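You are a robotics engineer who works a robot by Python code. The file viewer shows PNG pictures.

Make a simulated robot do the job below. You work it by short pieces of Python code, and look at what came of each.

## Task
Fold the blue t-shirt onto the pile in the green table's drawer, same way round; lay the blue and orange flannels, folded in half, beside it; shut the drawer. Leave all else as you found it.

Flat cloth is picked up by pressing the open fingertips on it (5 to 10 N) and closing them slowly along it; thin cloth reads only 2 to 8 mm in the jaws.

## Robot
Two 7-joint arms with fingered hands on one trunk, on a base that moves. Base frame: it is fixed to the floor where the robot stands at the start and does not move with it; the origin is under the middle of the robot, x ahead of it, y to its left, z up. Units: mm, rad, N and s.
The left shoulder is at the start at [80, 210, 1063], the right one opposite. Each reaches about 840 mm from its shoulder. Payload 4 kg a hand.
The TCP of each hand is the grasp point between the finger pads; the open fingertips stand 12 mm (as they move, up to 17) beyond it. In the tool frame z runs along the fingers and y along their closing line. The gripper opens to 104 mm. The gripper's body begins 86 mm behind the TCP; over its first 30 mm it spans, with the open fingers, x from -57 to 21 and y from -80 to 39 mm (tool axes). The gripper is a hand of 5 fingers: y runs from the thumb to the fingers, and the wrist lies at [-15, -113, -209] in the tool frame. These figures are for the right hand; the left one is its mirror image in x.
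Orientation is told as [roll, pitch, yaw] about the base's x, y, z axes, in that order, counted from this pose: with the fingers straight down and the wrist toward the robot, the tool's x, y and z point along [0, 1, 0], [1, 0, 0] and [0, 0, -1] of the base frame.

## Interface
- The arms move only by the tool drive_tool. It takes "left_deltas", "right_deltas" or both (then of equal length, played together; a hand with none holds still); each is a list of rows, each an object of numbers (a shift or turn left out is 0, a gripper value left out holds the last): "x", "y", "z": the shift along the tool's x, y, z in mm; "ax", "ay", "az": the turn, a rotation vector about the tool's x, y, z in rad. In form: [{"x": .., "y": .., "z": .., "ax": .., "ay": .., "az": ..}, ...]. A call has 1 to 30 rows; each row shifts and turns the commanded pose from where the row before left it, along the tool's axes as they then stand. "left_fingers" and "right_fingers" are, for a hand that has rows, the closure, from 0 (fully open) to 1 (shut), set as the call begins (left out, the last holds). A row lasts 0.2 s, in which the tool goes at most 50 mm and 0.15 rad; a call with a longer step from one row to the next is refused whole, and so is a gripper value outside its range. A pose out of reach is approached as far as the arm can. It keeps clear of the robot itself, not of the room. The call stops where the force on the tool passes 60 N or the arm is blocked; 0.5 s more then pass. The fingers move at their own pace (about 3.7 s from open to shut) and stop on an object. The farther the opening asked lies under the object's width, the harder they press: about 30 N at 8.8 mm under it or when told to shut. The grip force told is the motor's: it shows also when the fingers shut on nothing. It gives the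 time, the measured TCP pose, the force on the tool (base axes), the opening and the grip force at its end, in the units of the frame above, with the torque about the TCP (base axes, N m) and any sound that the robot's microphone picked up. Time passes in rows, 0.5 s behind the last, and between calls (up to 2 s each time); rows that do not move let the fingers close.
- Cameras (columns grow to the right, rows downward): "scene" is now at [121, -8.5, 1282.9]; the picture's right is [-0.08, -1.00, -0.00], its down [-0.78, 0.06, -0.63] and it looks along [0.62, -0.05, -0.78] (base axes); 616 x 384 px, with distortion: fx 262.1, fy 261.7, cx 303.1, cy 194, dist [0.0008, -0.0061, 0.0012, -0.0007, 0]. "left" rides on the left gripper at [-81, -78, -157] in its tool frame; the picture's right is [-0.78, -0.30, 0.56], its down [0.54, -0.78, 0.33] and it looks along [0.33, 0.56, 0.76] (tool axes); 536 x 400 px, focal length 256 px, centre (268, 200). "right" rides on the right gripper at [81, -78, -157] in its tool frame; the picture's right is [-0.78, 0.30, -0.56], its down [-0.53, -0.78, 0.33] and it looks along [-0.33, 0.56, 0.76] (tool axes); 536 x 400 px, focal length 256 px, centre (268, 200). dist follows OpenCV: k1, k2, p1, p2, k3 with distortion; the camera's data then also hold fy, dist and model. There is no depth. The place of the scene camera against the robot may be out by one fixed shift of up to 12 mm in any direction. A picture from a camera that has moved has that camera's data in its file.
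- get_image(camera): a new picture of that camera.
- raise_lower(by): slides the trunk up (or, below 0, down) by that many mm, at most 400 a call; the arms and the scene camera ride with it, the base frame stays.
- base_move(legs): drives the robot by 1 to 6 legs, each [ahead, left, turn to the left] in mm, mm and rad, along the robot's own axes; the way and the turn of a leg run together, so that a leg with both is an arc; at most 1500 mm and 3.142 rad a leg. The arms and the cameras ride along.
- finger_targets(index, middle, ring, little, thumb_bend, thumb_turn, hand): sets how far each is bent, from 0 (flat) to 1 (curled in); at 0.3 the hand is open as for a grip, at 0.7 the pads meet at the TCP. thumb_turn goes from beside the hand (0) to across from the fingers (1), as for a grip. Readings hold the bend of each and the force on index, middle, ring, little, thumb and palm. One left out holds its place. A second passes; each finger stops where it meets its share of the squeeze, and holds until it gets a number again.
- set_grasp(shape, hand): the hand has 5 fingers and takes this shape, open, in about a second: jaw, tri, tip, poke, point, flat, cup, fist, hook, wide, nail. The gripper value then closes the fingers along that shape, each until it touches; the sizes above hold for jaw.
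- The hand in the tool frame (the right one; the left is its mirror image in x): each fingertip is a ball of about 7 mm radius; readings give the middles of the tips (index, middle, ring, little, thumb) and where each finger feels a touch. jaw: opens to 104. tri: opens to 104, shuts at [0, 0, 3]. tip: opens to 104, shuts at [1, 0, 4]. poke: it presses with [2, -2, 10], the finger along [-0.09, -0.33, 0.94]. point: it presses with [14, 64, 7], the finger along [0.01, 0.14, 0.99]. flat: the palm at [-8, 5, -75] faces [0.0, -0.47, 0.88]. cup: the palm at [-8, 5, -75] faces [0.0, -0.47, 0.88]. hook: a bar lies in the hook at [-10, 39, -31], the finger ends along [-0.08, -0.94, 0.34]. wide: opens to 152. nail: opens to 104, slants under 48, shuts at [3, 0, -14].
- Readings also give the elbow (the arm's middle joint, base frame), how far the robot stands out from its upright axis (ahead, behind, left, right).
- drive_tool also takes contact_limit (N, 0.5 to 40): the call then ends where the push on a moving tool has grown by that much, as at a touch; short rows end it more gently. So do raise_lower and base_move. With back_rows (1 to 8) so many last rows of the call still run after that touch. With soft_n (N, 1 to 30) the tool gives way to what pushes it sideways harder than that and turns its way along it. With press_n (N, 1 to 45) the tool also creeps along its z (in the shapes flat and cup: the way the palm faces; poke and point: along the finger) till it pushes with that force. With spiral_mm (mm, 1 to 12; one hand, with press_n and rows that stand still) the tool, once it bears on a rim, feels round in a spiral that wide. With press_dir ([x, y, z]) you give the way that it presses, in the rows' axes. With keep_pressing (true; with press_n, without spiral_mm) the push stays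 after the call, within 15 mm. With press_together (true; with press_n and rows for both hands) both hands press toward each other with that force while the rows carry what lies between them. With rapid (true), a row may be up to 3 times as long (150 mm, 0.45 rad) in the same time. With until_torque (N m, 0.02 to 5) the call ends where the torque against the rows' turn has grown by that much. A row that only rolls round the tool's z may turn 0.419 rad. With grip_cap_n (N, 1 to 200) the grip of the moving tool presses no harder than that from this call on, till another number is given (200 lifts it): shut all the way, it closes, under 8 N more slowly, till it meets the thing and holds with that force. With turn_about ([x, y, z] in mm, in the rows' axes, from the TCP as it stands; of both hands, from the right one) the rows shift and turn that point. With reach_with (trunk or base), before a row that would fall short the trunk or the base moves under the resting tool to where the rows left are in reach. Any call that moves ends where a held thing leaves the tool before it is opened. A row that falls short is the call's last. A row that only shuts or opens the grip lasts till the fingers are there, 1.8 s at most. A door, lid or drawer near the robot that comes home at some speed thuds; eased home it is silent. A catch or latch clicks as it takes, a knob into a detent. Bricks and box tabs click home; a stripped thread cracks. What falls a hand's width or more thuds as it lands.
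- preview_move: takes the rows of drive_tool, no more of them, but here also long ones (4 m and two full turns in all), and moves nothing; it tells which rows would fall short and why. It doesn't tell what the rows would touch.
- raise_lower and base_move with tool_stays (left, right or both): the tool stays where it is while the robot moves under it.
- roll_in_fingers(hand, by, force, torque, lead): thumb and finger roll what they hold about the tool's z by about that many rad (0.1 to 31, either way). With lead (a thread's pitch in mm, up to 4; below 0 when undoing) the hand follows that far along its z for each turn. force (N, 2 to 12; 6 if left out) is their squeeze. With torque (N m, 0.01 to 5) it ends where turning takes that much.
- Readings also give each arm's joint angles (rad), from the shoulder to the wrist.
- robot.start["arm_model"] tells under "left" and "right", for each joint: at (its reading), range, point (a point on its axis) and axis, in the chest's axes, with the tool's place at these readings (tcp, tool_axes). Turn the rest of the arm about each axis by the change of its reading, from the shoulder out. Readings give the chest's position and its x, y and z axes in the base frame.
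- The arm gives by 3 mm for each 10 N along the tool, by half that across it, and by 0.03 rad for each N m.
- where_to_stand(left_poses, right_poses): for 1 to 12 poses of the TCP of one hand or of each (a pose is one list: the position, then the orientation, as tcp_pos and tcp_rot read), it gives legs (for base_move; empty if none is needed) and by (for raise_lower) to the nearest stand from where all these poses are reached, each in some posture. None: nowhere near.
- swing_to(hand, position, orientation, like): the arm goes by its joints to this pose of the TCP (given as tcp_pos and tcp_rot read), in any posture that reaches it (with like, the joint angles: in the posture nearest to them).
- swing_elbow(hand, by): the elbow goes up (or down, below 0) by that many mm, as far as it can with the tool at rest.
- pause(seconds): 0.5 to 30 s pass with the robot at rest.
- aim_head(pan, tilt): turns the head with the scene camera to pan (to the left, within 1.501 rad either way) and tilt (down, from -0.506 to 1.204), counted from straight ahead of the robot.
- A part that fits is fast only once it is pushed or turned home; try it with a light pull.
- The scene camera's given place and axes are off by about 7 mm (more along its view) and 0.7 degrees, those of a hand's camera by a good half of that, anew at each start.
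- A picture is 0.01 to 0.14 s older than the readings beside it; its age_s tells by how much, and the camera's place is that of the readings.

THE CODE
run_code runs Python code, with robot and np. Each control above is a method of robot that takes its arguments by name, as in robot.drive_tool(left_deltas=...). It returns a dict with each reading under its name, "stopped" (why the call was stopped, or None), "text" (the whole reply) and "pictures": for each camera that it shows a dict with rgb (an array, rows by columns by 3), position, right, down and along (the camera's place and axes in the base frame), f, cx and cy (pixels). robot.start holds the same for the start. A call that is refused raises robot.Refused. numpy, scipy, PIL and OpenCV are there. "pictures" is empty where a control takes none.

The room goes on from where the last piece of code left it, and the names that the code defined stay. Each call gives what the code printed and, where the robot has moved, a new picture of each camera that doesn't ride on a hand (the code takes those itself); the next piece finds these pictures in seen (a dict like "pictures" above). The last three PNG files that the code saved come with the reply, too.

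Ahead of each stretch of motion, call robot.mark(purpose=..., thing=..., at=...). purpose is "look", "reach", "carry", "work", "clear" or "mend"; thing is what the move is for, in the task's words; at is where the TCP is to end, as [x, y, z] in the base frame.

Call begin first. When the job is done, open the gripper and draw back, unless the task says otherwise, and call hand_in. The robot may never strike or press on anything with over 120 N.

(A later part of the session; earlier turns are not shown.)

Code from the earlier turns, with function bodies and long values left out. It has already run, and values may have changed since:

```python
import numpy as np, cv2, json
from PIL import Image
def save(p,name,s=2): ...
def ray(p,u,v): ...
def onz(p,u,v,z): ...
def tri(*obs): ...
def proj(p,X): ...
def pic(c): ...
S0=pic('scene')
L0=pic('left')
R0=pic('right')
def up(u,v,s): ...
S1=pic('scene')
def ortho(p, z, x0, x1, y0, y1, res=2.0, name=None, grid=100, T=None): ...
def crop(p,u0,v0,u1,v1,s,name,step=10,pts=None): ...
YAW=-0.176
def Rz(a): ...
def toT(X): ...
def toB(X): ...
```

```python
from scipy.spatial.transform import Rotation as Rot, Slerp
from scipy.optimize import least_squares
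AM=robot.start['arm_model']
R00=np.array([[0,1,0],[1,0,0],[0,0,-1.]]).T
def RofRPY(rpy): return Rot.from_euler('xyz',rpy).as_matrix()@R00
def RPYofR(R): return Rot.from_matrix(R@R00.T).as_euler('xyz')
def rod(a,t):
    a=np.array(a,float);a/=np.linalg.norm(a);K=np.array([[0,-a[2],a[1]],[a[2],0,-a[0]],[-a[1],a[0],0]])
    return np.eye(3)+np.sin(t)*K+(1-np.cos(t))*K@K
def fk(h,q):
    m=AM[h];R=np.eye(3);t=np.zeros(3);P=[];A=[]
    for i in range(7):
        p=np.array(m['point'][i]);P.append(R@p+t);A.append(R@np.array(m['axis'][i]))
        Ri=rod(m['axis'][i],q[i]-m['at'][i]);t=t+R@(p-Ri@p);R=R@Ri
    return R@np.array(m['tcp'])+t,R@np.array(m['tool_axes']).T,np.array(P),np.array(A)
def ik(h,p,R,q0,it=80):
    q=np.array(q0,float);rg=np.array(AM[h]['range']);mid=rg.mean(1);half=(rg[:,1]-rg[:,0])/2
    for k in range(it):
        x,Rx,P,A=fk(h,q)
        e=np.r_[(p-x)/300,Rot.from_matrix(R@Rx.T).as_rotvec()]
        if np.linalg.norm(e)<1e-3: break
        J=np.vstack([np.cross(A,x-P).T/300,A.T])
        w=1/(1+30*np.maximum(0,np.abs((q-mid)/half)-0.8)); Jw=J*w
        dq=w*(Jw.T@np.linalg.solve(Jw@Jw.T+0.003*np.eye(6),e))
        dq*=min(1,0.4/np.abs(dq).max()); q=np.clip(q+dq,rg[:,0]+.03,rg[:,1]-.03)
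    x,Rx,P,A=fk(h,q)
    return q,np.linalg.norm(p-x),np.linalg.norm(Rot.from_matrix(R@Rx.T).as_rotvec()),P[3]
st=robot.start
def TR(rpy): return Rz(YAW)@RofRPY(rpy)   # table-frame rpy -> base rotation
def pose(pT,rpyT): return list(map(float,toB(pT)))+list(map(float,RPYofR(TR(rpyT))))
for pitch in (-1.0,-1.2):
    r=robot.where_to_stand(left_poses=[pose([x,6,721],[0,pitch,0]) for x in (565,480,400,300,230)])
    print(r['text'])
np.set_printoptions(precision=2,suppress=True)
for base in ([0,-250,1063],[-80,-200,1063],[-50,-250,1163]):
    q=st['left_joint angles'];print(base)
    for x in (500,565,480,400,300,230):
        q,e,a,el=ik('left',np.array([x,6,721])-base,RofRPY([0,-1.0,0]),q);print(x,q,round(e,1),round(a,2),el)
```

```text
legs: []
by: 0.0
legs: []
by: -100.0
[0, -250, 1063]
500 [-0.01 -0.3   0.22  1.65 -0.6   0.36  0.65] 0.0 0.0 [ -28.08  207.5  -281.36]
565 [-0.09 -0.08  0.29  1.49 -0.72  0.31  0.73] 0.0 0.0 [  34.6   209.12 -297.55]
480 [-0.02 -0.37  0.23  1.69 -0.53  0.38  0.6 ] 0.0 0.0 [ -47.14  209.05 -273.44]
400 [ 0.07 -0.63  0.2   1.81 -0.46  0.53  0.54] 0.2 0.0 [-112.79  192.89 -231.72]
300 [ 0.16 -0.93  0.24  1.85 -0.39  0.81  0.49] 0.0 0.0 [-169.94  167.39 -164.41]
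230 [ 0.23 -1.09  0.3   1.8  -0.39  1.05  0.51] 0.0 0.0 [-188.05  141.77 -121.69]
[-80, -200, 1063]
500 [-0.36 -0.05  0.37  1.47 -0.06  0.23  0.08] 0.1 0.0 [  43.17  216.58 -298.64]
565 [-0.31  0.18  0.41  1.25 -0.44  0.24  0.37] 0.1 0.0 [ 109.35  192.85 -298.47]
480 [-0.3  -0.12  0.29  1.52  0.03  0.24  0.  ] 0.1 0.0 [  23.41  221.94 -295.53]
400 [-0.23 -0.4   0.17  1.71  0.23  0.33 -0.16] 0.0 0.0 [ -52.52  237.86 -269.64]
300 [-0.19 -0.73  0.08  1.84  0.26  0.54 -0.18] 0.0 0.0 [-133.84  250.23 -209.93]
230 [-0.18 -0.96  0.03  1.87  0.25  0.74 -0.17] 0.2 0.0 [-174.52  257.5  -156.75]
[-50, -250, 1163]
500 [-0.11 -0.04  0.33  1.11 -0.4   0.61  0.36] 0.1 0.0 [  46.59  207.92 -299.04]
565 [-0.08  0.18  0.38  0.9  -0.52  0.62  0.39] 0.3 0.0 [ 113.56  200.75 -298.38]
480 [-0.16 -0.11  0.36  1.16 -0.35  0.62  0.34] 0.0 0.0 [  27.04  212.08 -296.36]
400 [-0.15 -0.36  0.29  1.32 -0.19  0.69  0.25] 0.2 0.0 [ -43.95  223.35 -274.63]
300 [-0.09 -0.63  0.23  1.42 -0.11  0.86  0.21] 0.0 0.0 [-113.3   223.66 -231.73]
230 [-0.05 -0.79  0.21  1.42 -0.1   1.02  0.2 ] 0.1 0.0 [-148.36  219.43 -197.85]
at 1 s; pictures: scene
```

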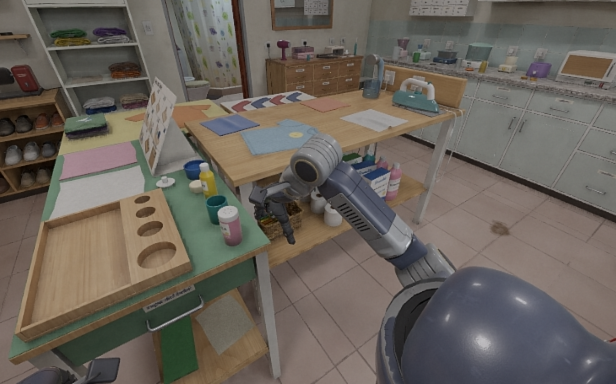

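```python
np.set_printoptions(precision=1,suppress=True)
LAST={}
def upd(r):
    for k,v in r.items():
        if k not in('pictures',): LAST[k]=v
    if r.get('stopped'): print('STOPPED:',r['stopped'])
    return r
upd(robot.start)
def cur(h):
    return toT(LAST[h+'_tcp_pos']), Rz(-YAW)@RofRPY(LAST[h+'_tcp_rot'])
def basepose():
    x,y,_=LAST['robot x, y, heading']; ax=LAST['chest axes'][0]
    p=toT([x,y,0]); return p[0],p[1],np.arctan2(ax[1],ax[0])-YAW
def show(hs=('left','right')):
    for h in hs:
        p,R=cur(h)
        print(h,'T',p,'rpy',np.round(RPYofR(R),2).tolist(),'F',toT(LAST[h+'_force']),'gap',LAST[h+'_finger_gap'],'grip',LAST[h+'_grip_force'],'ff',LAST[h+'_finger forces'],'q',np.round(LAST[h+'_joint angles'],2).tolist(),'elb',toT(LAST[h+'_elbow']))
    print('base',np.round(basepose(),3).tolist(),'chest z',LAST['chest position'][2],'t',LAST['t'])
def leg(frm,to):
    th=to[2]-frm[2]; d=(Rz(-frm[2])@np.array([to[0]-frm[0],to[1]-frm[1],0]))[:2]
    if abs(th)>1e-4:
        V=np.array([[np.sin(th),-(1-np.cos(th))],[1-np.cos(th),np.sin(th)]])/th; d=np.linalg.solve(V,d)
    return [float(d[0]),float(d[1]),float(th)]
def goto(*tos,**kw):
    f=basepose();L=[]
    for t in tos: L.append(leg(f,t)); f=t
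    return upd(robot.base_move(legs=L,**kw))
def rows_of(p0,R0,poses):
    rows=[]
    for p,R in poses:
        d=R0.T@(p-p0); a=Rot.from_matrix(R0.T@R).as_rotvec()
        rows.append(dict(x=float(d[0]),y=float(d[1]),z=float(d[2]),ax=float(a[0]),ay=float(a[1]),az=float(a[2]))); p0,R0=p,R
    return rows
from scipy.interpolate import PchipInterpolator
def asR(r): 
    r=np.array(r,float); return r if r.shape==(3,3) else RofRPY(r)
def dense(p0,R0,wps,step,astep):
    P=[np.array(p0,float)]+[np.array(w[0],float) for w in wps]; Rs=[R0]
    for w in wps: Rs.append(Rs[-1] if w[1] is None else asR(w[1]))
    s=[0]
    for i in range(1,len(P)):
        s.append(s[-1]+max(np.linalg.norm(P[i]-P[i-1])/step,Rot.from_matrix(Rs[i-1].T@Rs[i]).magnitude()/astep,1e-3))
    return np.array(s),PchipInterpolator(s,np.array(P)),Slerp(s,Rot.from_matrix(np.array(Rs)))
def sample(D,n,ease=True):
    s,fp,fr=D
    w=np.ones(n)
    if ease and n>=4: w[0]=.6; w[-1]=.45; w[-2]=.8
    u=np.clip(np.cumsum(w)/w.sum()*s[-1],0,s[-1])
    return [(fp(x),fr(x).as_matrix()) for x in u]
def okrows(rows): return all(np.linalg.norm([r['x'],r['y'],r['z']])<=49.5 and np.linalg.norm([r['ax'],r['ay'],r['az']])<=0.148 for r in rows)
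def plan(left=None,right=None,step=40,astep=0.13,n=None,ease=True,start=None):
    W={h:w for h,w in (('left',left),('right',right)) if w}
    S={h:(start[h] if start and h in start else cur(h)) for h in W}
    D={h:dense(*S[h],w,step,astep) for h,w in W.items()}
    n=n or max(1,int(np.ceil(max(d[0][-1] for d in D.values())+(0.9 if ease else 0))))
    while True:
        out={h+'_deltas':rows_of(*S[h],sample(D[h],n,ease)) for h in W}
        if all(okrows(r) for r in out.values()): return out
        n+=1
def run(pl,**kw):
    n=len(next(iter(pl.values())))
    for i in range(0,n,30):
        r=upd(robot.drive_tool(**{k:v[i:i+30] for k,v in pl.items()},**kw))
        if r.get('stopped'): break
    return r
def prev(pl):
    print(len(next(iter(pl.values()))),'rows:',robot.preview_move(**{k:v[:30] for k,v in pl.items()})['text'])
def mark(purpose,thing,pT): robot.mark(purpose=purpose,thing=thing,at=[float(x) for x in toB(pT)])
def picT(c):
    p=dict(pic(c))
    for k in('position','right','down','along'): p[k]=toT(p[k])
    return p
mark('reach','drawer handle',[515,6,738])
r=goto((-30,-280,0)); print(r['text'])
upd(robot.aim_head(pan=0.45,tilt=0.85))
show()
pl=plan(left=[([515,6,738],[0,-1.15,0])]); prev(pl)
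```

```text
t: 3.6
left_tcp_pos: [348.9, -255.7, 835.7]
left_tcp_rot: [0.003, 0.003, -0.178]
left_force: [0.3, 1.0, 0.0]
left_wrist_torque: [-0.19, -0.09, 0.06]
left_finger_gap: 103.7
left_grip_force: 0.2
left_shape: jaw
left_bend: [0.3, 0.3, 0.3, 0.3, 0.3, 0.97]
left_finger forces: [0.0, 0.0, 0.1, 0.0, 0.0, 0.0]
left_fingertips: [[-5.9, 58.5, 3.3], [10.3, 59.5, 4.7], [27.8, 60.6, -0.2], [43.2, 57.3, -18.9], [0.2, -59.0, 1.6]]
left_joint angles: [-1.311, 0.707, 1.037, 2.155, -0.709, -1.716, -0.227]
left_elbow: [35.1, -264.0, 829.0]
right_tcp_pos: [335.8, -678.5, 908.5]
right_tcp_rot: [0.0, 0.004, -0.178]
right_force: [0.7, 1.8, -0.2]
right_wrist_torque: [-0.19, 0.08, -0.33]
right_finger_gap: 103.7
right_grip_force: 0.1
right_shape: jaw
right_bend: [0.3, 0.3, 0.3, 0.3, 0.3, 0.97]
right_finger forces: [0.0, 0.0, 0.1, 0.1, 0.0, 0.1]
right_fingertips: [[7.3, 58.0, 3.1], [-11.0, 59.1, 4.5], [-28.1, 59.6, -0.5], [-42.5, 56.4, -18.7], [0.6, -59.1, 1.9]]
right_joint angles: [1.141, 1.094, -0.904, 1.881, 0.949, -1.693, 0.319]
right_elbow: [12.0, -746.0, 915.0]
trunk travel left (down, up): [-438.0, 402.0]
robot x, y, heading: [-76.6, -271.0, -0.174]
stands out: [560.0, 270.0, 300.0, 530.0]
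chest position: [-76.8, -268.8, 1063.1]
chest axes: [[0.9841, -0.1778, -0.0022], [0.1778, 0.9841, 0.0001], [0.0022, -0.0005, 1.0]]
head pan, tilt: [-0.75, 0.6]
left T [ 387.8 -192.4  835.9] rpy [0.0, 0.0, -0.0] F [ 0.6  1.1 -0.3] gap 103.7 grip 0.1 ff [0.1, 0.0, 0.1, 0.0, 0.1, 0.0] q [-1.31, 0.71, 1.04, 2.15, -0.71, -1.72, -0.22] elb [  80.6 -253.8  828. ]
right T [ 448.8 -611.1  907.9] rpy [0.0, 0.0, -0.0] F [0.1 2.2 0. ] gap 103.7 grip 0.1 ff [0.0, 0.0, 0.0, 0.0, 0.1, 0.1] q [1.14, 1.09, -0.9, 1.88, 0.95, -1.69, 0.32] elb [ 141.4 -732.5  914. ]
base [-28.047, -280.342, -0.003] chest z 1063.1 t 5.4
10 rows: every row is in reach
left fingertips at the last pose, as now bent (base frame): [[532.0, -93.0, 791.0], [536.0, -77.0, 791.0], [536.0, -59.0, 794.0], [521.0, -41.0, 799.0], [485.0, -79.0, 684.0]]
at 5 s; pictures: scene
```

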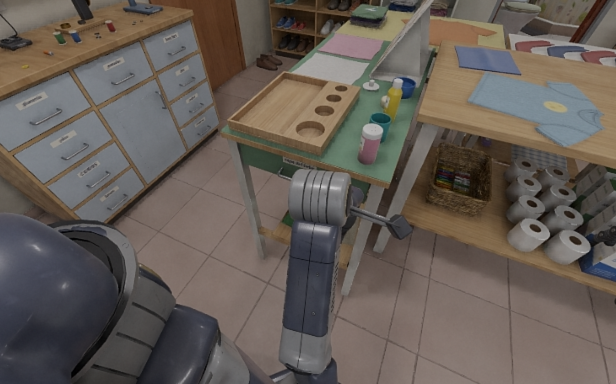

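```python
S2=picT('scene')
pl=plan(left=[([515,6,738],[0,-1.15,0])],step=32,astep=0.11)
run(pl,left_fingers=0.64); show(['left']); print(LAST['left_fingertips'])
L1=picT('left'); S3=picT('scene')
H=np.array([[561,67,721],[561,6,721],[561,-55,721],[593,67,721],[593,-55,721]])
crop(L1,0,0,536,400,2,'a.png',50,H); crop(S3,220,110,420,260,5,'b.png',10,H)
```

```text
left T [514.3   7.5 739.1] rpy [0.01, -1.15, -0.0] F [-0.3 -0.1  0.4] gap 38.4 grip 0.1 ff [0.0, 0.1, 0.0, 0.0, 0.1, 0.0] q [-1.48, 0.26, 2.16, 1.46, 1.96, -0.79, -2.19] elb [  41.2 -157.2  776. ]
base [-28.047, -280.342, -0.003] chest z 1063.3 t 8.8
[[-6.2, 25.9, 3.5], [11.4, 25.8, 3.3], [26.5, 25.9, 0.0], [41.9, 28.7, -12.1], [0.1, -26.2, 2.9]]
at 9 s; pictures: scene, a.png, b.png
```

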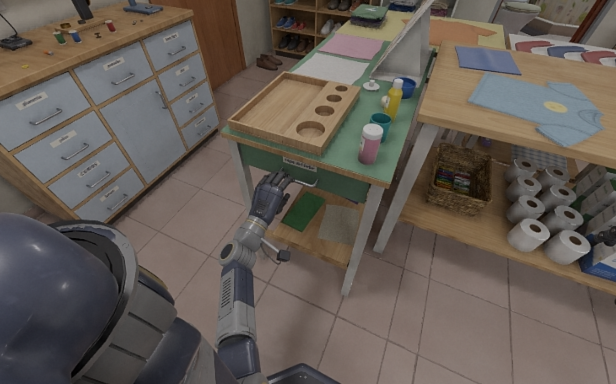

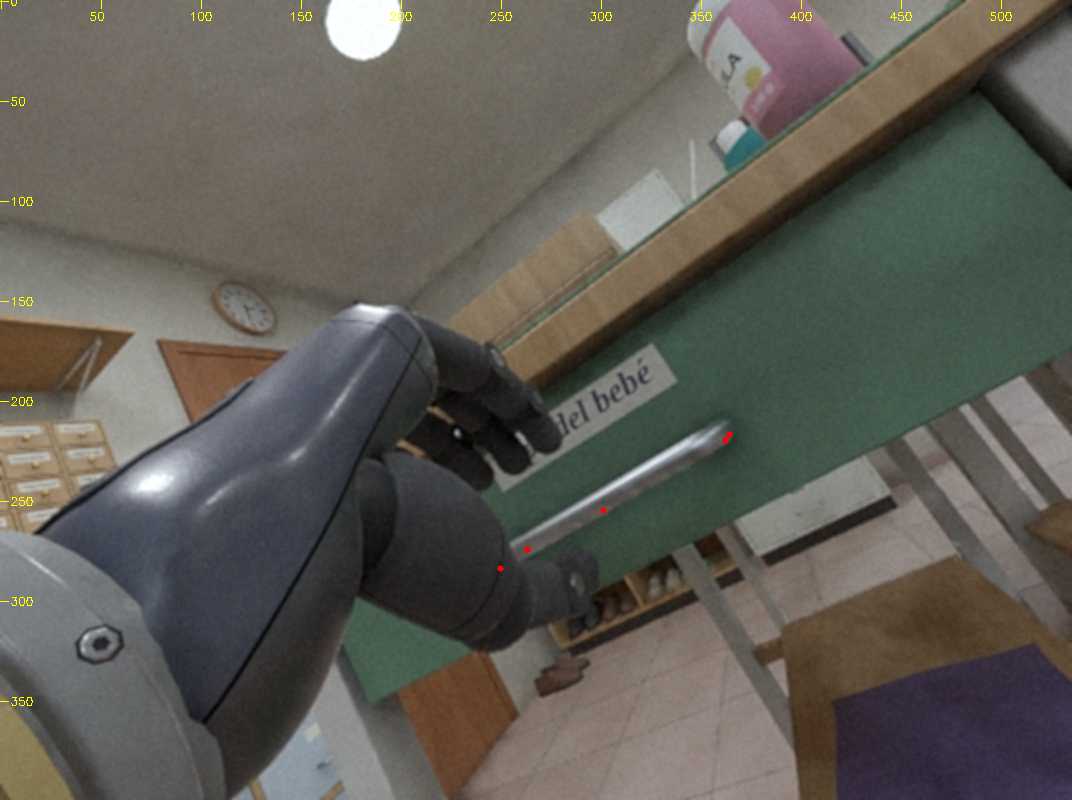

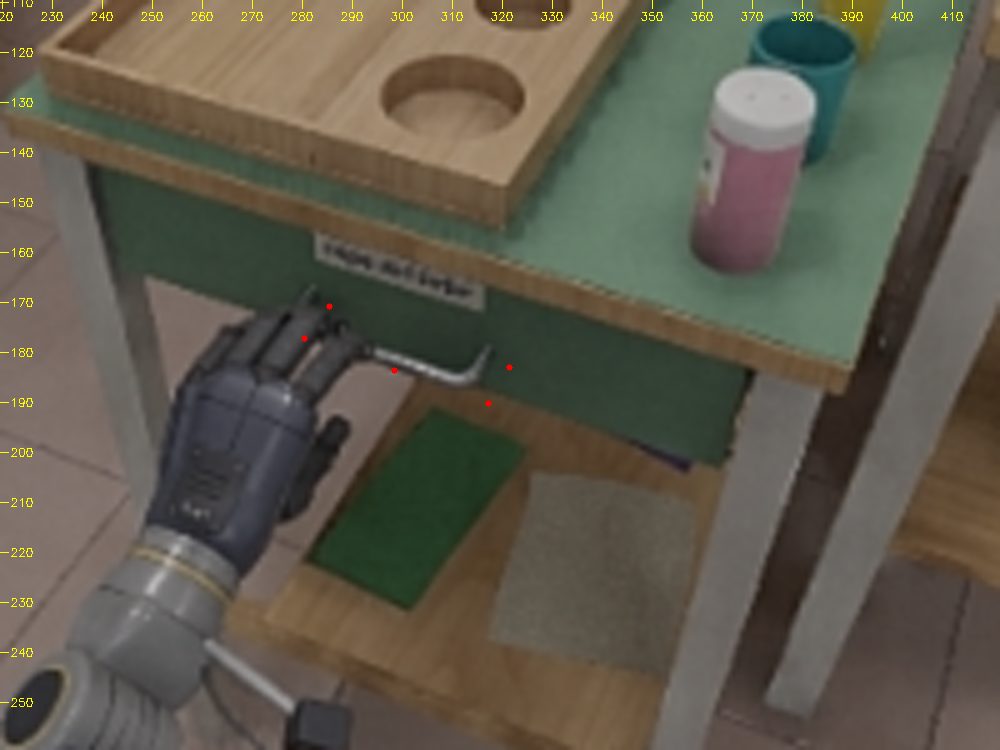

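```python
print(tri((L1,361,213.5),(dict(L0,**{k:toT(L0[k]) for k in('position','right','down','along')}),474,52)))
def asT(p): return dict(p,**{k:toT(p[k]) for k in('position','right','down','along')})
print(tri((L1,338,189),(asT(L0),454.5,16),(asT(R0),98.5,128)))
print(tri((L1,250.5,245),(asT(L0),349,82),(asT(R0),9,55)))
prev(plan(left=[([564,0,723],[0,-1.15,0]),([400,0,723],None),([220,0,723],None)],step=35))
print(robot.start['arm_model']['left']['range'])
```

```text
(array([559.8, -55.9, 725.4]), [1.1, 1.1])
(array([590.4, -49.9, 755. ]), [0.6, 2.1, 1.8])
(array([589.8,  60.7, 754. ]), [1.3, 1.3, 1.6])
13 rows: every row is in reach
left fingertips at the last pose, as now bent (base frame): [[229.0, -47.0, 744.0], [231.0, -30.0, 745.0], [232.0, -13.0, 746.0], [225.0, 3.0, 754.0], [209.0, -37.0, 697.0]]
[[-1.8675, 1.8675], [-1.15192, 2.16421], [-2.56563, 2.56563], [0.03491, 2.56563], [-2.86234, 2.86234], [-2.00713, 2.00713], [-3.00197, 3.00197]]
at 9 s; pictures: scene
```

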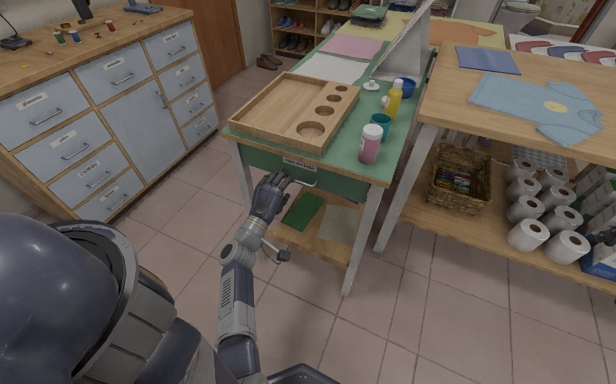

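```python
mark('reach','drawer handle',[562,0,723.5])
run(plan(left=[([562,0,723.5],[0,-1.15,0])],step=15))
show(['left'])
Z=dict(x=0,y=0,z=0)
upd(robot.drive_tool(left_deltas=[Z],left_fingers=1.0)); show(['left']); print(LAST['left_fingertips'])
L2=picT('left'); crop(L2,150,100,450,350,3,'a.png',50)
```

```text
left T [562.5  -0.1 723. ] rpy [-0.01, -1.15, 0.01] F [-0.6  0.2  1.4] gap 38.4 grip 0.1 ff [0.1, 0.0, 0.1, 0.0, 0.0, 0.1] q [-0.94, 0.16, 1.45, 1.28, 2.22, -0.67, -2.39] elb [  60.6 -118.2  766. ]
base [-28.047, -280.342, -0.003] chest z 1062.6 t 10.2
left T [563.   -0.6 719.9] rpy [0.02, -1.15, -0.01] F [ 2.  -1.1  1.1] gap 0.2 grip 30.2 ff [1.8, 0.1, 1.1, 6.2, 31.7, 0.1] q [-0.94, 0.16, 1.45, 1.27, 2.21, -0.67, -2.4] elb [  61.6 -118.   766. ]
base [-27.949, -280.324, -0.003] chest z 1062.5 t 12.7
[[-6.7, 4.9, 3.1], [10.7, 3.1, 0.5], [27.8, 5.7, -0.8], [42.5, 12.2, -12.4], [0.0, -2.0, 0.7]]
at 13 s; pictures: scene, a.png
```

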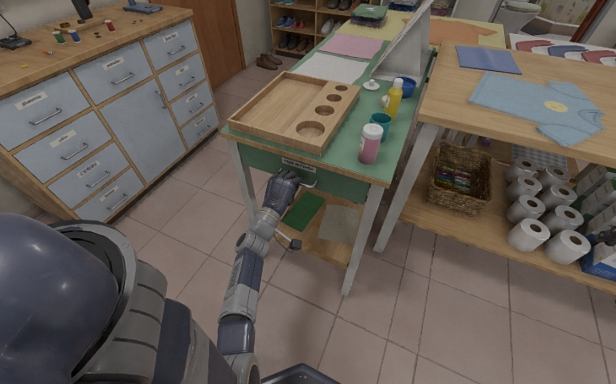

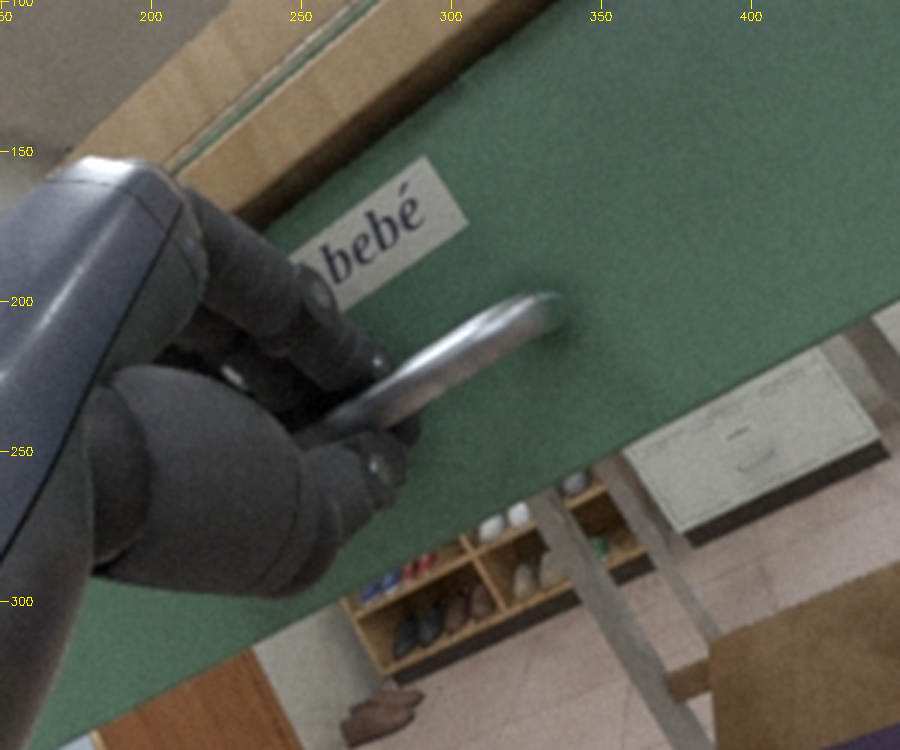

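```python
mark('work','drawer',[340,0,721])
p,R=cur('left')
r=run(plan(left=[(p+[-220,0,0],None)],step=20),soft_n=8)
show(['left']); print(r['text'][-300:])
S4=picT('scene'); crop(S4,150,90,450,330,4,'a.png',20)
```

```text
left T [418.8  -1.7 719.8] rpy [-0.0, -1.15, -0.0] F [ 3.8 -2.3 -2.3] gap 0.0 grip 29.8 ff [2.9, 0.0, 1.2, 3.3, 32.7, 0.0] q [-1.26, 0.6, 2.58, 1.59, 1.58, -1.4, -2.12] elb [  95.7 -247.1  825. ]
base [-28.047, -280.342, -0.003] chest z 1062.6 t 14.7
69, 0.0]
trunk travel left (down, up): [-438.0, 402.0]
robot x, y, heading: [-76.7, -271.1, -0.174]
stands out: [560.0, 270.0, 340.0, 530.0]
chest position: [-75.5, -270.0, 1062.6]
chest axes: [[0.9841, -0.1777, -0.0038], [0.1777, 0.9841, 0.0008], [0.0036, -0.0015, 1.0]]
head pan, tilt: [0.45, 0.85]
at 15 s; pictures: scene, a.png
```

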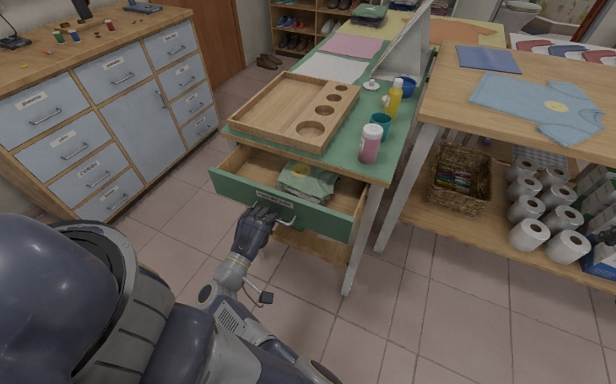

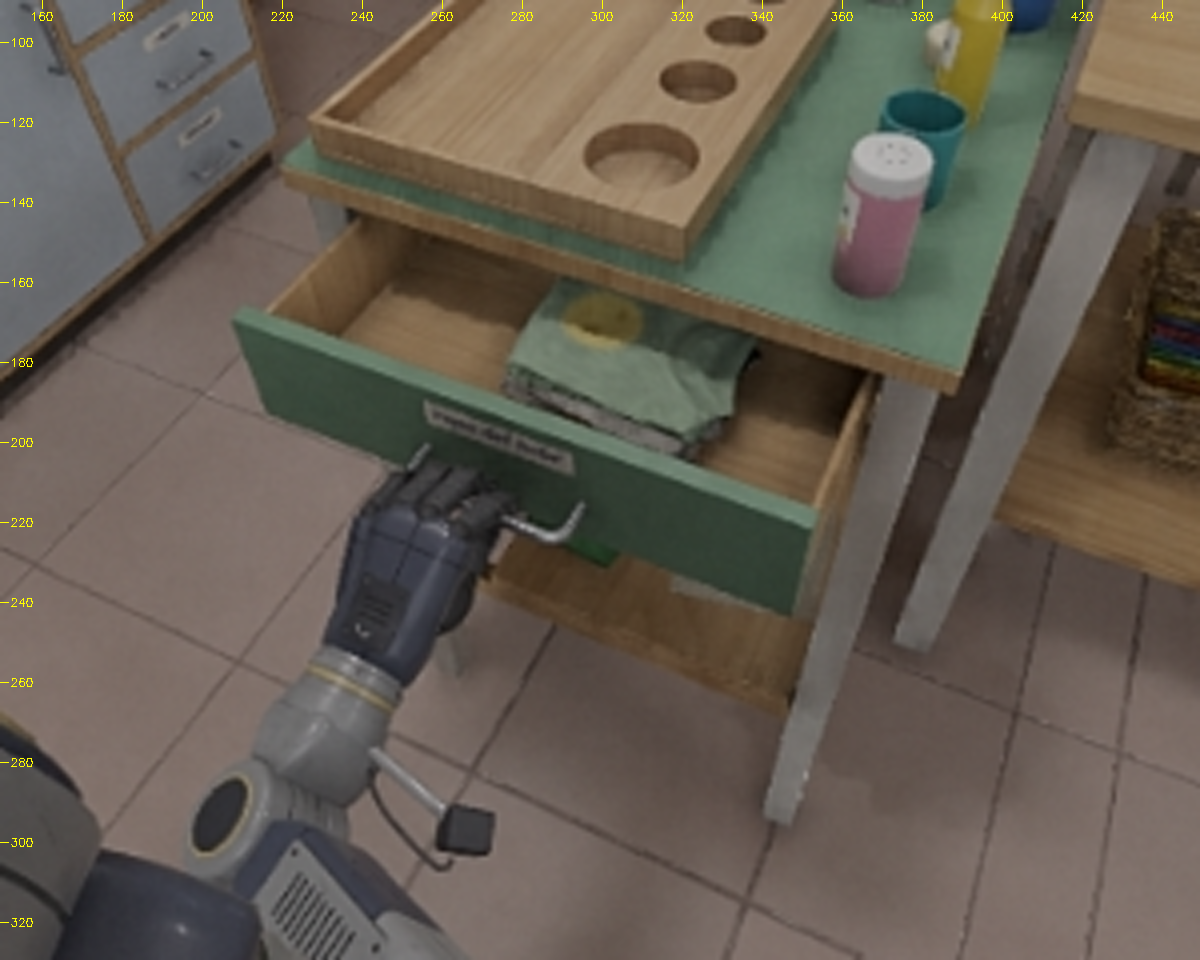

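```python
print(r['text'][:500])
p,R=cur('left')
prev(plan(left=[(p+[-180,0,0],None)],step=20))
```

```text
t: 14.7
left_tcp_pos: [412.0, -75.0, 719.8]
left_tcp_rot: [0.0, -1.147, -0.178]
left_force: [3.3, -2.9, -2.3]
left_wrist_torque: [0.34, -0.11, 0.08]
left_finger_gap: 0.0
left_grip_force: 29.8
left_shape: jaw
left_bend: [0.71, 0.72, 0.71, 0.68, 0.71, 1.0]
left_finger forces: [2.9, 0.0, 1.2, 3.3, 32.7, 0.0]
left_fingertips: [[-4.6, 5.6, 4.1], [10.5, 2.3, 0.9], [27.8, 5.7, -0.8], [42.5, 12.2, -12.4], [1.1, -2.0, 0.1]]
left_touch: [[-6.9, 8.6, -11.2], -, [27.0, 6.5, -7.8], [42.6, 7.8, -12.1], [-0.4,
10 rows: left hand would fall short: row 1, 2, 3, 4, 5, 6, 7, 8, 9, 10 (row 1: joint 3 at its end (1 is at the shoulder); short by 11.0 mm and 0.0 rad; another posture of the arm reaches the last pose; with reach_with the robot looks for a place from which the rows are in reach)
left fingertips at the last pose, as now bent (base frame): [[237.0, -47.0, 725.0], [237.0, -31.0, 723.0], [240.0, -15.0, 728.0], [235.0, 2.0, 738.0], [233.0, -40.0, 720.0]]
at 15 s; pictures: scene
```

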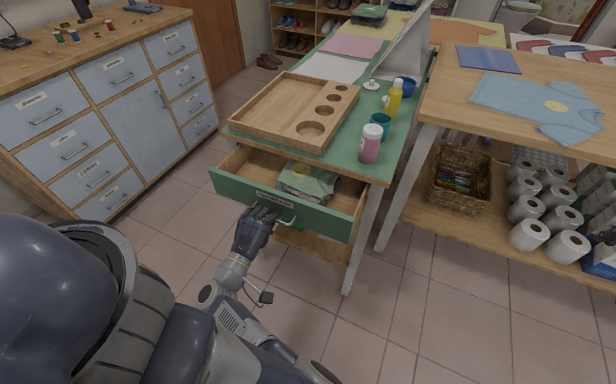

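```python
def chest():
    return toT(LAST['chest position']), Rz(-YAW)@np.array(LAST['chest axes']).T
def manifold(h,p,R,n=60,seed=0):
    rg=np.array(AM[h]['range']);rs=np.random.RandomState(seed);out=[]
    for i in range(n):
        q,e,a,el=ik(h,p,R,rg[:,0]+(rg[:,1]-rg[:,0])*rs.rand(7),60)
        if e<2 and a<.02: out.append((q,el))
    return out
c,Rc=chest();p,R=cur('left')
for dz in (0,150):
  for dx in (0,-100,-190):
    M=manifold('left',Rc.T@(p+[dx,0,-dz]-c),Rc.T@R,50)
    M=[m for m in M if m[0][5]<0 and m[0][4]>0]; M.sort(key=lambda m:m[1][1])
    print(dz,dx,len(M))
    for m in M[::max(1,len(M)//4)]+M[-1:]: print('   ',np.round(m[0],2).tolist(),m[1])
```

```text
0 0 3
    [1.84, -0.59, -0.56, 1.59, 1.61, -1.36, -2.13] [ 116.    33.7 -239.5]
    [0.26, -0.4, 0.16, 1.59, 2.55, -0.74, -2.52] [ -51.1  172.9 -268.8]
    [-0.07, -0.43, 0.33, 1.59, 2.83, -0.68, -2.71] [ -65.2  215.  -264.4]
    [-0.07, -0.43, 0.33, 1.59, 2.83, -0.68, -2.71] [ -65.2  215.  -264.4]
0 -100 3
    [1.84, -0.64, -0.19, 1.68, 1.61, -1.73, -2.07] [ 126.    22.8 -229.1]
    [0.32, -0.67, 0.25, 1.68, 2.57, -0.96, -2.5] [-112.1  142.5 -222.6]
    [0.07, -0.72, 0.29, 1.68, 2.83, -0.89, -2.69] [-132.5  189.8 -213.7]
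    [0.07, -0.72, 0.29, 1.68, 2.83, -0.89, -2.69] [-132.5  189.8 -213.7]
0 -190 5
    [1.22, -0.65, 0.31, 1.67, 1.98, -1.69, -2.08] [  17.    23.4 -226.5]
    [1.48, -0.61, 0.24, 1.67, 1.84, -1.84, -2.03] [  65.3   23.6 -234.4]
    [1.7, -0.58, 0.18, 1.67, 1.74, -1.96, -2.0] [ 105.    31.3 -239.2]
    [0.42, -0.86, 0.36, 1.67, 2.56, -1.24, -2.46] [-137.6  107.9 -182.3]
    [0.16, -0.93, 0.33, 1.67, 2.83, -1.15, -2.66] [-169.3  164.2 -164.4]
    [0.16, -0.93, 0.33, 1.67, 2.83, -1.15, -2.66] [-169.3  164.2 -164.4]
150 0 6
    [-0.35, 0.53, 2.54, 0.83, 0.95, -1.79, -2.65] [ 230.1  142.8 -250.1]
    [-1.67, 0.17, 2.54, 0.83, 2.21, -1.28, -2.66] [  61.   146.8 -293.2]
    [0.47, -0.12, 0.07, 0.83, 2.58, -1.19, -2.77] [  28.7  184.5 -295.4]
    [0.24, -0.13, 0.23, 0.83, 2.65, -1.17, -2.8] [  24.2  193.1 -295.3]
    [0.07, -0.13, 0.34, 0.83, 2.72, -1.16, -2.82] [  20.7  200.3 -295. ]
    [-0.09, -0.14, 0.45, 0.83, 2.78, -1.15, -2.84] [  17.9  207.9 -294.6]
    [-0.09, -0.14, 0.45, 0.83, 2.78, -1.15, -2.84] [  17.9  207.9 -294.6]
150 -100 2
    [0.32, -0.34, 0.3, 0.94, 2.57, -1.34, -2.73] [ -32.4  167.9 -276.3]
    [0.08, -0.37, 0.35, 0.94, 2.77, -1.3, -2.81] [ -46.9  194.1 -273. ]
    [0.08, -0.37, 0.35, 0.94, 2.77, -1.3, -2.81] [ -46.9  194.1 -273. ]
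150 -190 3
    [1.38, -0.3, 0.32, 0.92, 1.66, -1.9, -2.49] [  64.6  104.  -280.5]
    [0.3, -0.49, 0.43, 0.92, 2.55, -1.53, -2.71] [ -69.   157.6 -256.8]
    [0.09, -0.53, 0.39, 0.92, 2.77, -1.48, -2.81] [ -87.8  187.9 -249.8]
    [0.09, -0.53, 0.39, 0.92, 2.77, -1.48, -2.81] [ -87.8  187.9 -249.8]
at 15 s; pictures: none, as the robot has not moved
```

```python
mark('work','drawer',[230,0,720])
r=upd(robot.base_move(legs=[[-190,0.5,0]],contact_limit=14))
show(['left']); print(r['text'][:200])
S4=picT('scene'); crop(S4,150,70,450,310,4,'a.png',20)
```

```text
STOPPED: stopped in leg 1: the robot was blocked (the scanner: something stands in the base's way); the commanded pose is now the measured one
left T [418.1  -2.9 718.6] rpy [0.01, -1.14, -0.02] F [ 3.  -0.3  1.6] gap 1.3 grip 29.8 ff [3.6, 0.0, 0.6, 3.1, 0.1, 0.0] q [-1.09, 0.66, 2.56, 1.59, 1.46, -1.51, -2.13] elb [ 129.6 -249.2  836. ]
base [-32.63, -271.711, -0.003] chest z 1062.3 t 16.8
t: 16.8
left_tcp_pos: [411.1, -76.1, 718.6]
left_tcp_rot: [0.01, -1.143, -0.197]
left_force: [2.9, -0.8, 1.6]
left_wrist_torque: [0.27, 0.34, 0.15]
left_finger_gap: 1.3
left_grip_force: 29.8
left_shap
at 17 s; pictures: scene, a.png
```

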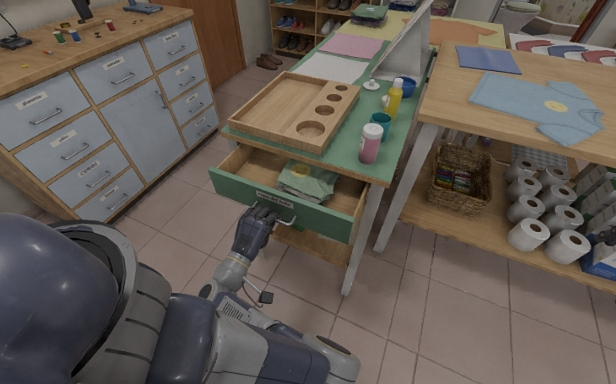

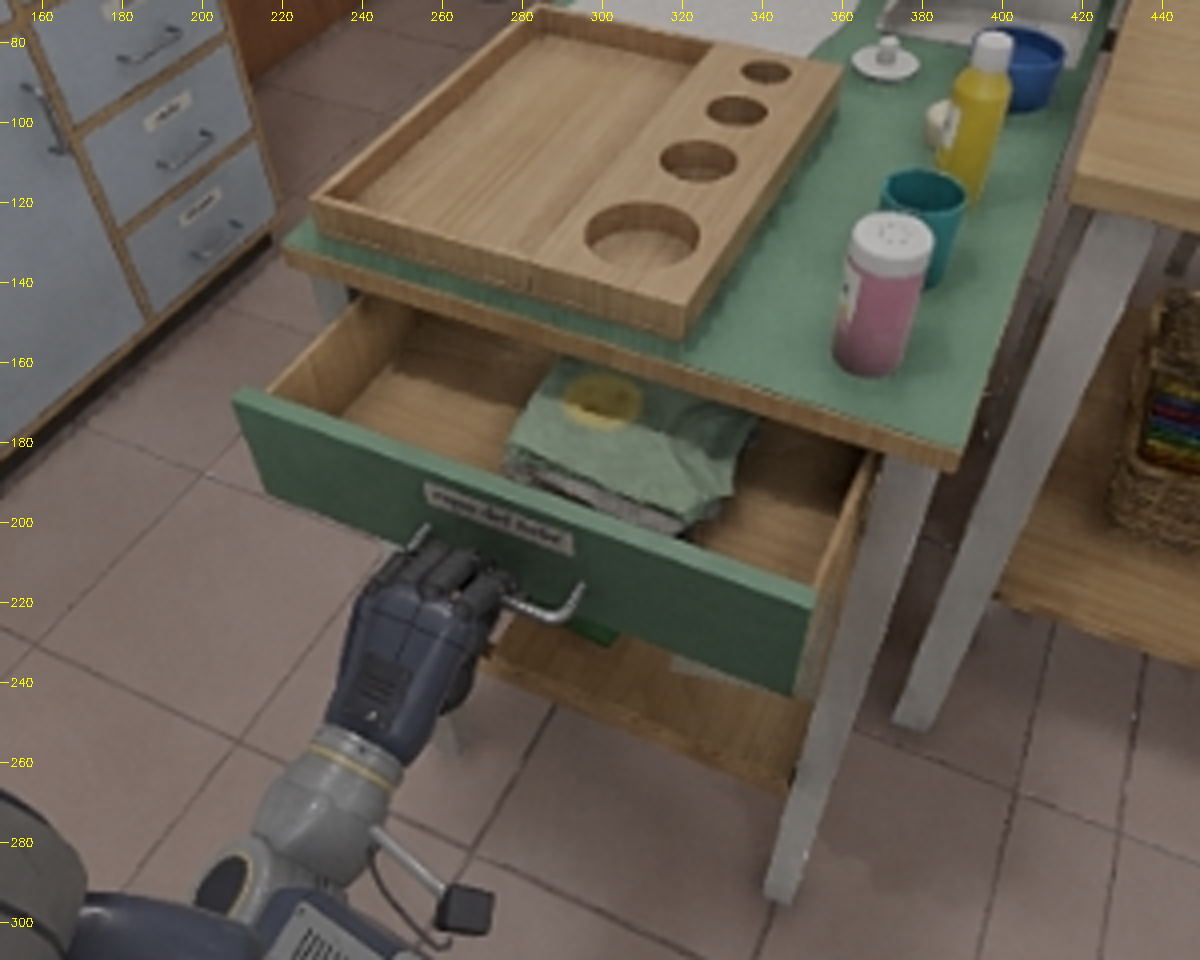

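```python
print(r['text'])
mark('look','room behind the base',cur('left')[0])
upd(robot.aim_head(pan=1.5,tilt=0.95)); SA=picT('scene'); save(SA,'a.png',2)
upd(robot.aim_head(pan=-1.5,tilt=0.95)); SB=picT('scene'); save(SB,'b.png',2)
```

```text
t: 16.8
left_tcp_pos: [411.1, -76.1, 718.6]
left_tcp_rot: [0.01, -1.143, -0.197]
left_force: [2.9, -0.8, 1.6]
left_wrist_torque: [0.27, 0.34, 0.15]
left_finger_gap: 1.3
left_grip_force: 29.8
left_shape: jaw
left_bend: [0.71, 0.72, 0.71, 0.68, 0.69, 1.0]
left_finger forces: [3.6, 0.0, 0.6, 3.1, 0.1, 0.0]
left_fingertips: [[-4.3, 5.6, 2.8], [11.5, 1.5, 0.7], [27.1, 5.5, -2.4], [44.2, 11.8, -13.0], [1.4, -1.6, -1.2]]
left_touch: [[-3.9, 8.5, -12.5], -, [24.8, 9.1, -9.2], [43.5, 7.6, -12.9], -]
left_joint angles: [-1.091, 0.663, 2.557, 1.59, 1.461, -1.511, -2.128]
left_elbow: [84.0, -268.0, 836.0]
right_tcp_pos: [334.2, -679.9, 907.8]
right_tcp_rot: [0.004, 0.004, -0.178]
right_force: [-1.3, 1.3, 0.2]
right_wrist_torque: [-0.26, -0.23, -0.14]
right_finger_gap: 103.7
right_grip_force: 0.0
right_shape: jaw
right_bend: [0.3, 0.3, 0.3, 0.3, 0.3, 0.97]
right_finger forces: [0.0, 0.0, 0.1, 0.1, 0.0, 0.1]
right_fingertips: [[7.3, 58.0, 3.1], [-11.0, 59.1, 4.5], [-28.1, 59.6, -0.5], [-42.5, 56.4, -18.7], [0.6, -59.1, 1.9]]
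right_joint angles: [1.143, 1.094, -0.901, 1.881, 0.951, -1.695, 0.319]
right_elbow: [10.0, -746.0, 914.0]
trunk travel left (down, up): [-437.0, 403.0]
robot x, y, heading: [-79.7, -261.8, -0.18]
stands out: [560.0, 270.0, 340.0, 530.0]
chest position: [-77.5, -269.5, 1062.3]
chest axes: [[0.984, -0.1779, -0.0027], [0.1779, 0.984, 0.0008], [0.0026, -0.0013, 1.0]]
head pan, tilt: [0.45, 0.85]
stops so far: 1
stopped in leg 1: the robot was blocked (the scanner: something stands in the base's way); the commanded pose is now the measured one
at 22 s; pictures: scene, a.png, b.png
```

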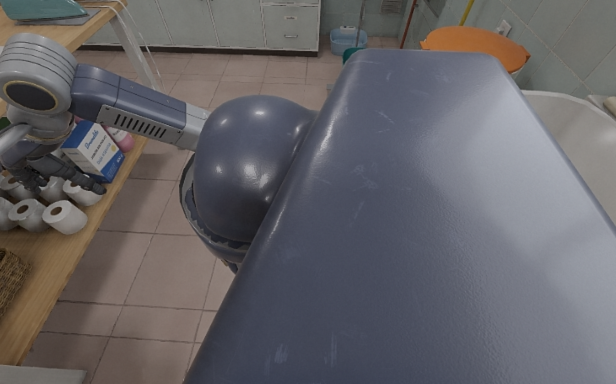

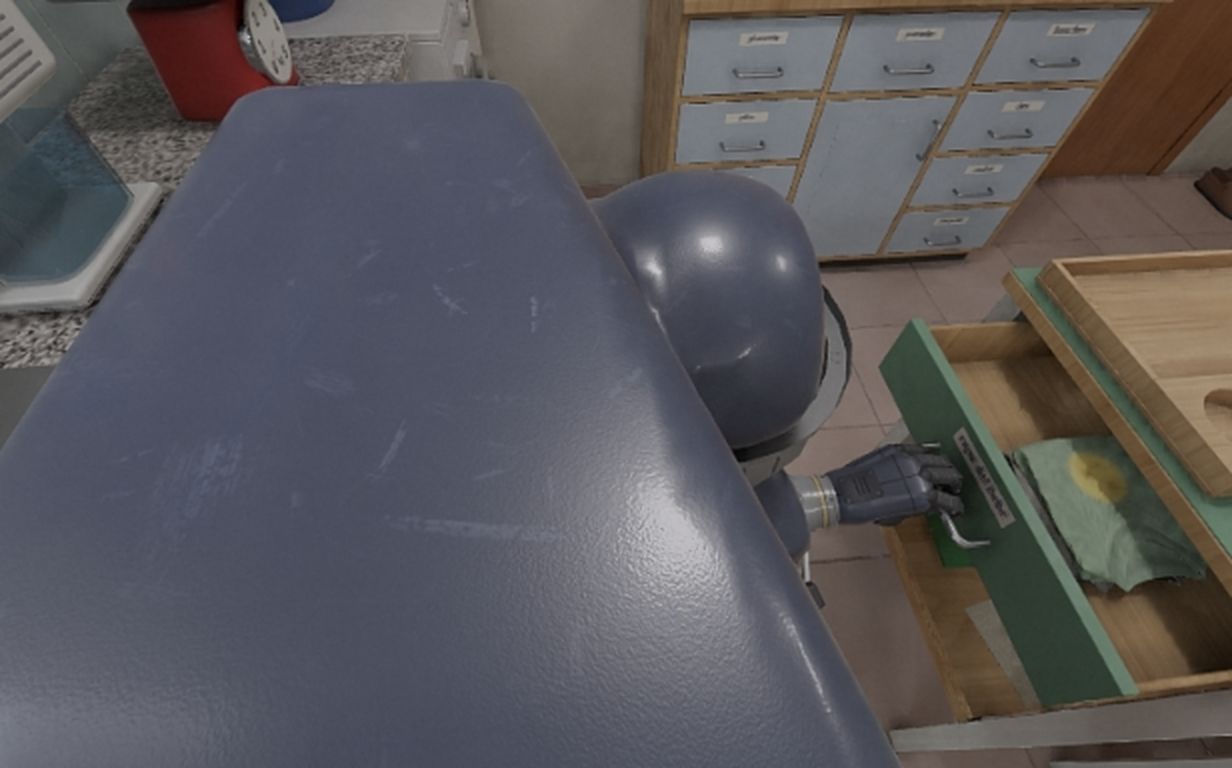

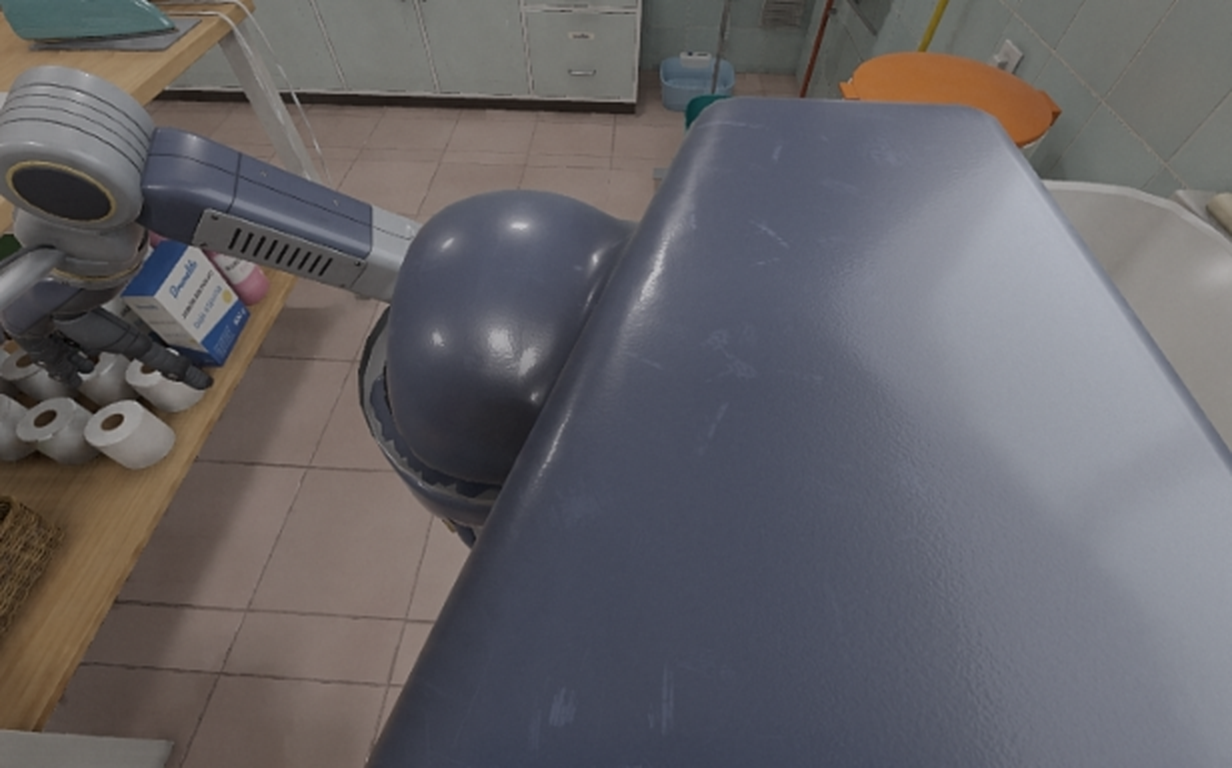

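```python
def basepose():
    p=toT(LAST['chest position']); ax=LAST['chest axes'][0]
    return p[0],p[1],np.arctan2(ax[1],ax[0])-YAW
for z in (850,900): print('counter',onz(SA,204,17,z),onz(SA,201,40,z),onz(SA,80,93,z),'tub',onz(SB,525,91,z),onz(SB,575,95,z),'orange',onz(SB,421,45,z-100))
p,R=cur('left'); bar=p+R@np.array([0,2,-7.]); print(bar)
def onbar(x,pitch):
    R=RofRPY([0,pitch,0]); return (np.array([x,bar[1],bar[2]])-R@np.array([0,2,-7.]),R)
for pt in (-0.8,-0.6,-0.45):
    prev(plan(left=[onbar(bar[0]-25,(-1.14+pt)/2-0.05),onbar(bar[0]-70,pt),onbar(bar[0]-190,pt)],step=20,astep=.08))
c,Rc=chest()
for pt in (-0.8,-0.6):
  for dx in (-70,-190):
    pp,RR=onbar(bar[0]+dx,pt)
    M=manifold('left',Rc.T@(pp-c),Rc.T@RR,60); M=[m for m in M if m[0][5]<0 and m[0][1]>0]; M.sort(key=lambda m:m[1][1]); print(pt,dx)
    for m in M[::max(1,len(M)//4)]+M[-1:]: print('   ',np.round(m[0],2).tolist(),m[1])
```

```text
counter [-292.   989.7  850. ] [-274.2  794.9  850. ] [-565.1  505.1  850. ] tub [ -573.  -1068.7   850. ] [ -709.4 -1062.3   850. ] orange [ -409.3 -1540.6   750. ]
counter [-256.8  851.   900. ] [-241.1  679.1  900. ] [-497.9  423.2  900. ] tub [-505.  -986.1  900. ] [-625.4 -980.5  900. ] orange [ -369.7 -1428.9   800. ]
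[412.8  -3.8 720.1]
12 rows: left hand would fall short: row 1, 2, 3, 4, 5, 6, 7, 8, 9, 10, 11, 12 (row 1: joint 3 at its end (1 is at the shoulder); short by 8.0 mm and 0.035 rad; another posture of the arm reaches the last pose; with reach_with the robot looks for a place from which the rows are in reach)
left fingertips at the last pose, as now bent (base frame): [[220.0, -45.0, 715.0], [227.0, -29.0, 717.0], [228.0, -15.0, 722.0], [226.0, 0.0, 733.0], [219.0, -38.0, 725.0]]
14 rows: left hand would fall short: row 1, 2, 3, 4, 5, 6, 7, 8, 9, 10, 11, 12, 13, 14 (row 1: joint 3 at its end (1 is at the shoulder); short by 3.0 mm and 0.017 rad; another posture of the arm reaches the last pose; with reach_with the robot looks for a place from which the rows are in reach)
left fingertips at the last pose, as now bent (base frame): [[218.0, -45.0, 714.0], [225.0, -29.0, 716.0], [228.0, -15.0, 721.0], [228.0, 0.0, 733.0], [219.0, -38.0, 725.0]]
16 rows: left hand would fall short: row 2, 3, 4, 5, 6, 7, 8, 9, 10, 11, 12, 13, 14, 15, 16 (row 2: joint 3 at its end (1 is at the shoulder); short by 9.0 mm and 0.087 rad; another posture of the arm reaches the last pose; with reach_with the robot looks for a place from which the rows are in reach)
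left fingertips at the last pose, as now bent (base frame): [[217.0, -45.0, 714.0], [224.0, -29.0, 715.0], [227.0, -15.0, 720.0], [230.0, 0.0, 732.0], [220.0, -38.0, 725.0]]
-0.8 -70
-0.8 -190
-0.6 -70
-0.6 -190
at 22 s; pictures: scene
```

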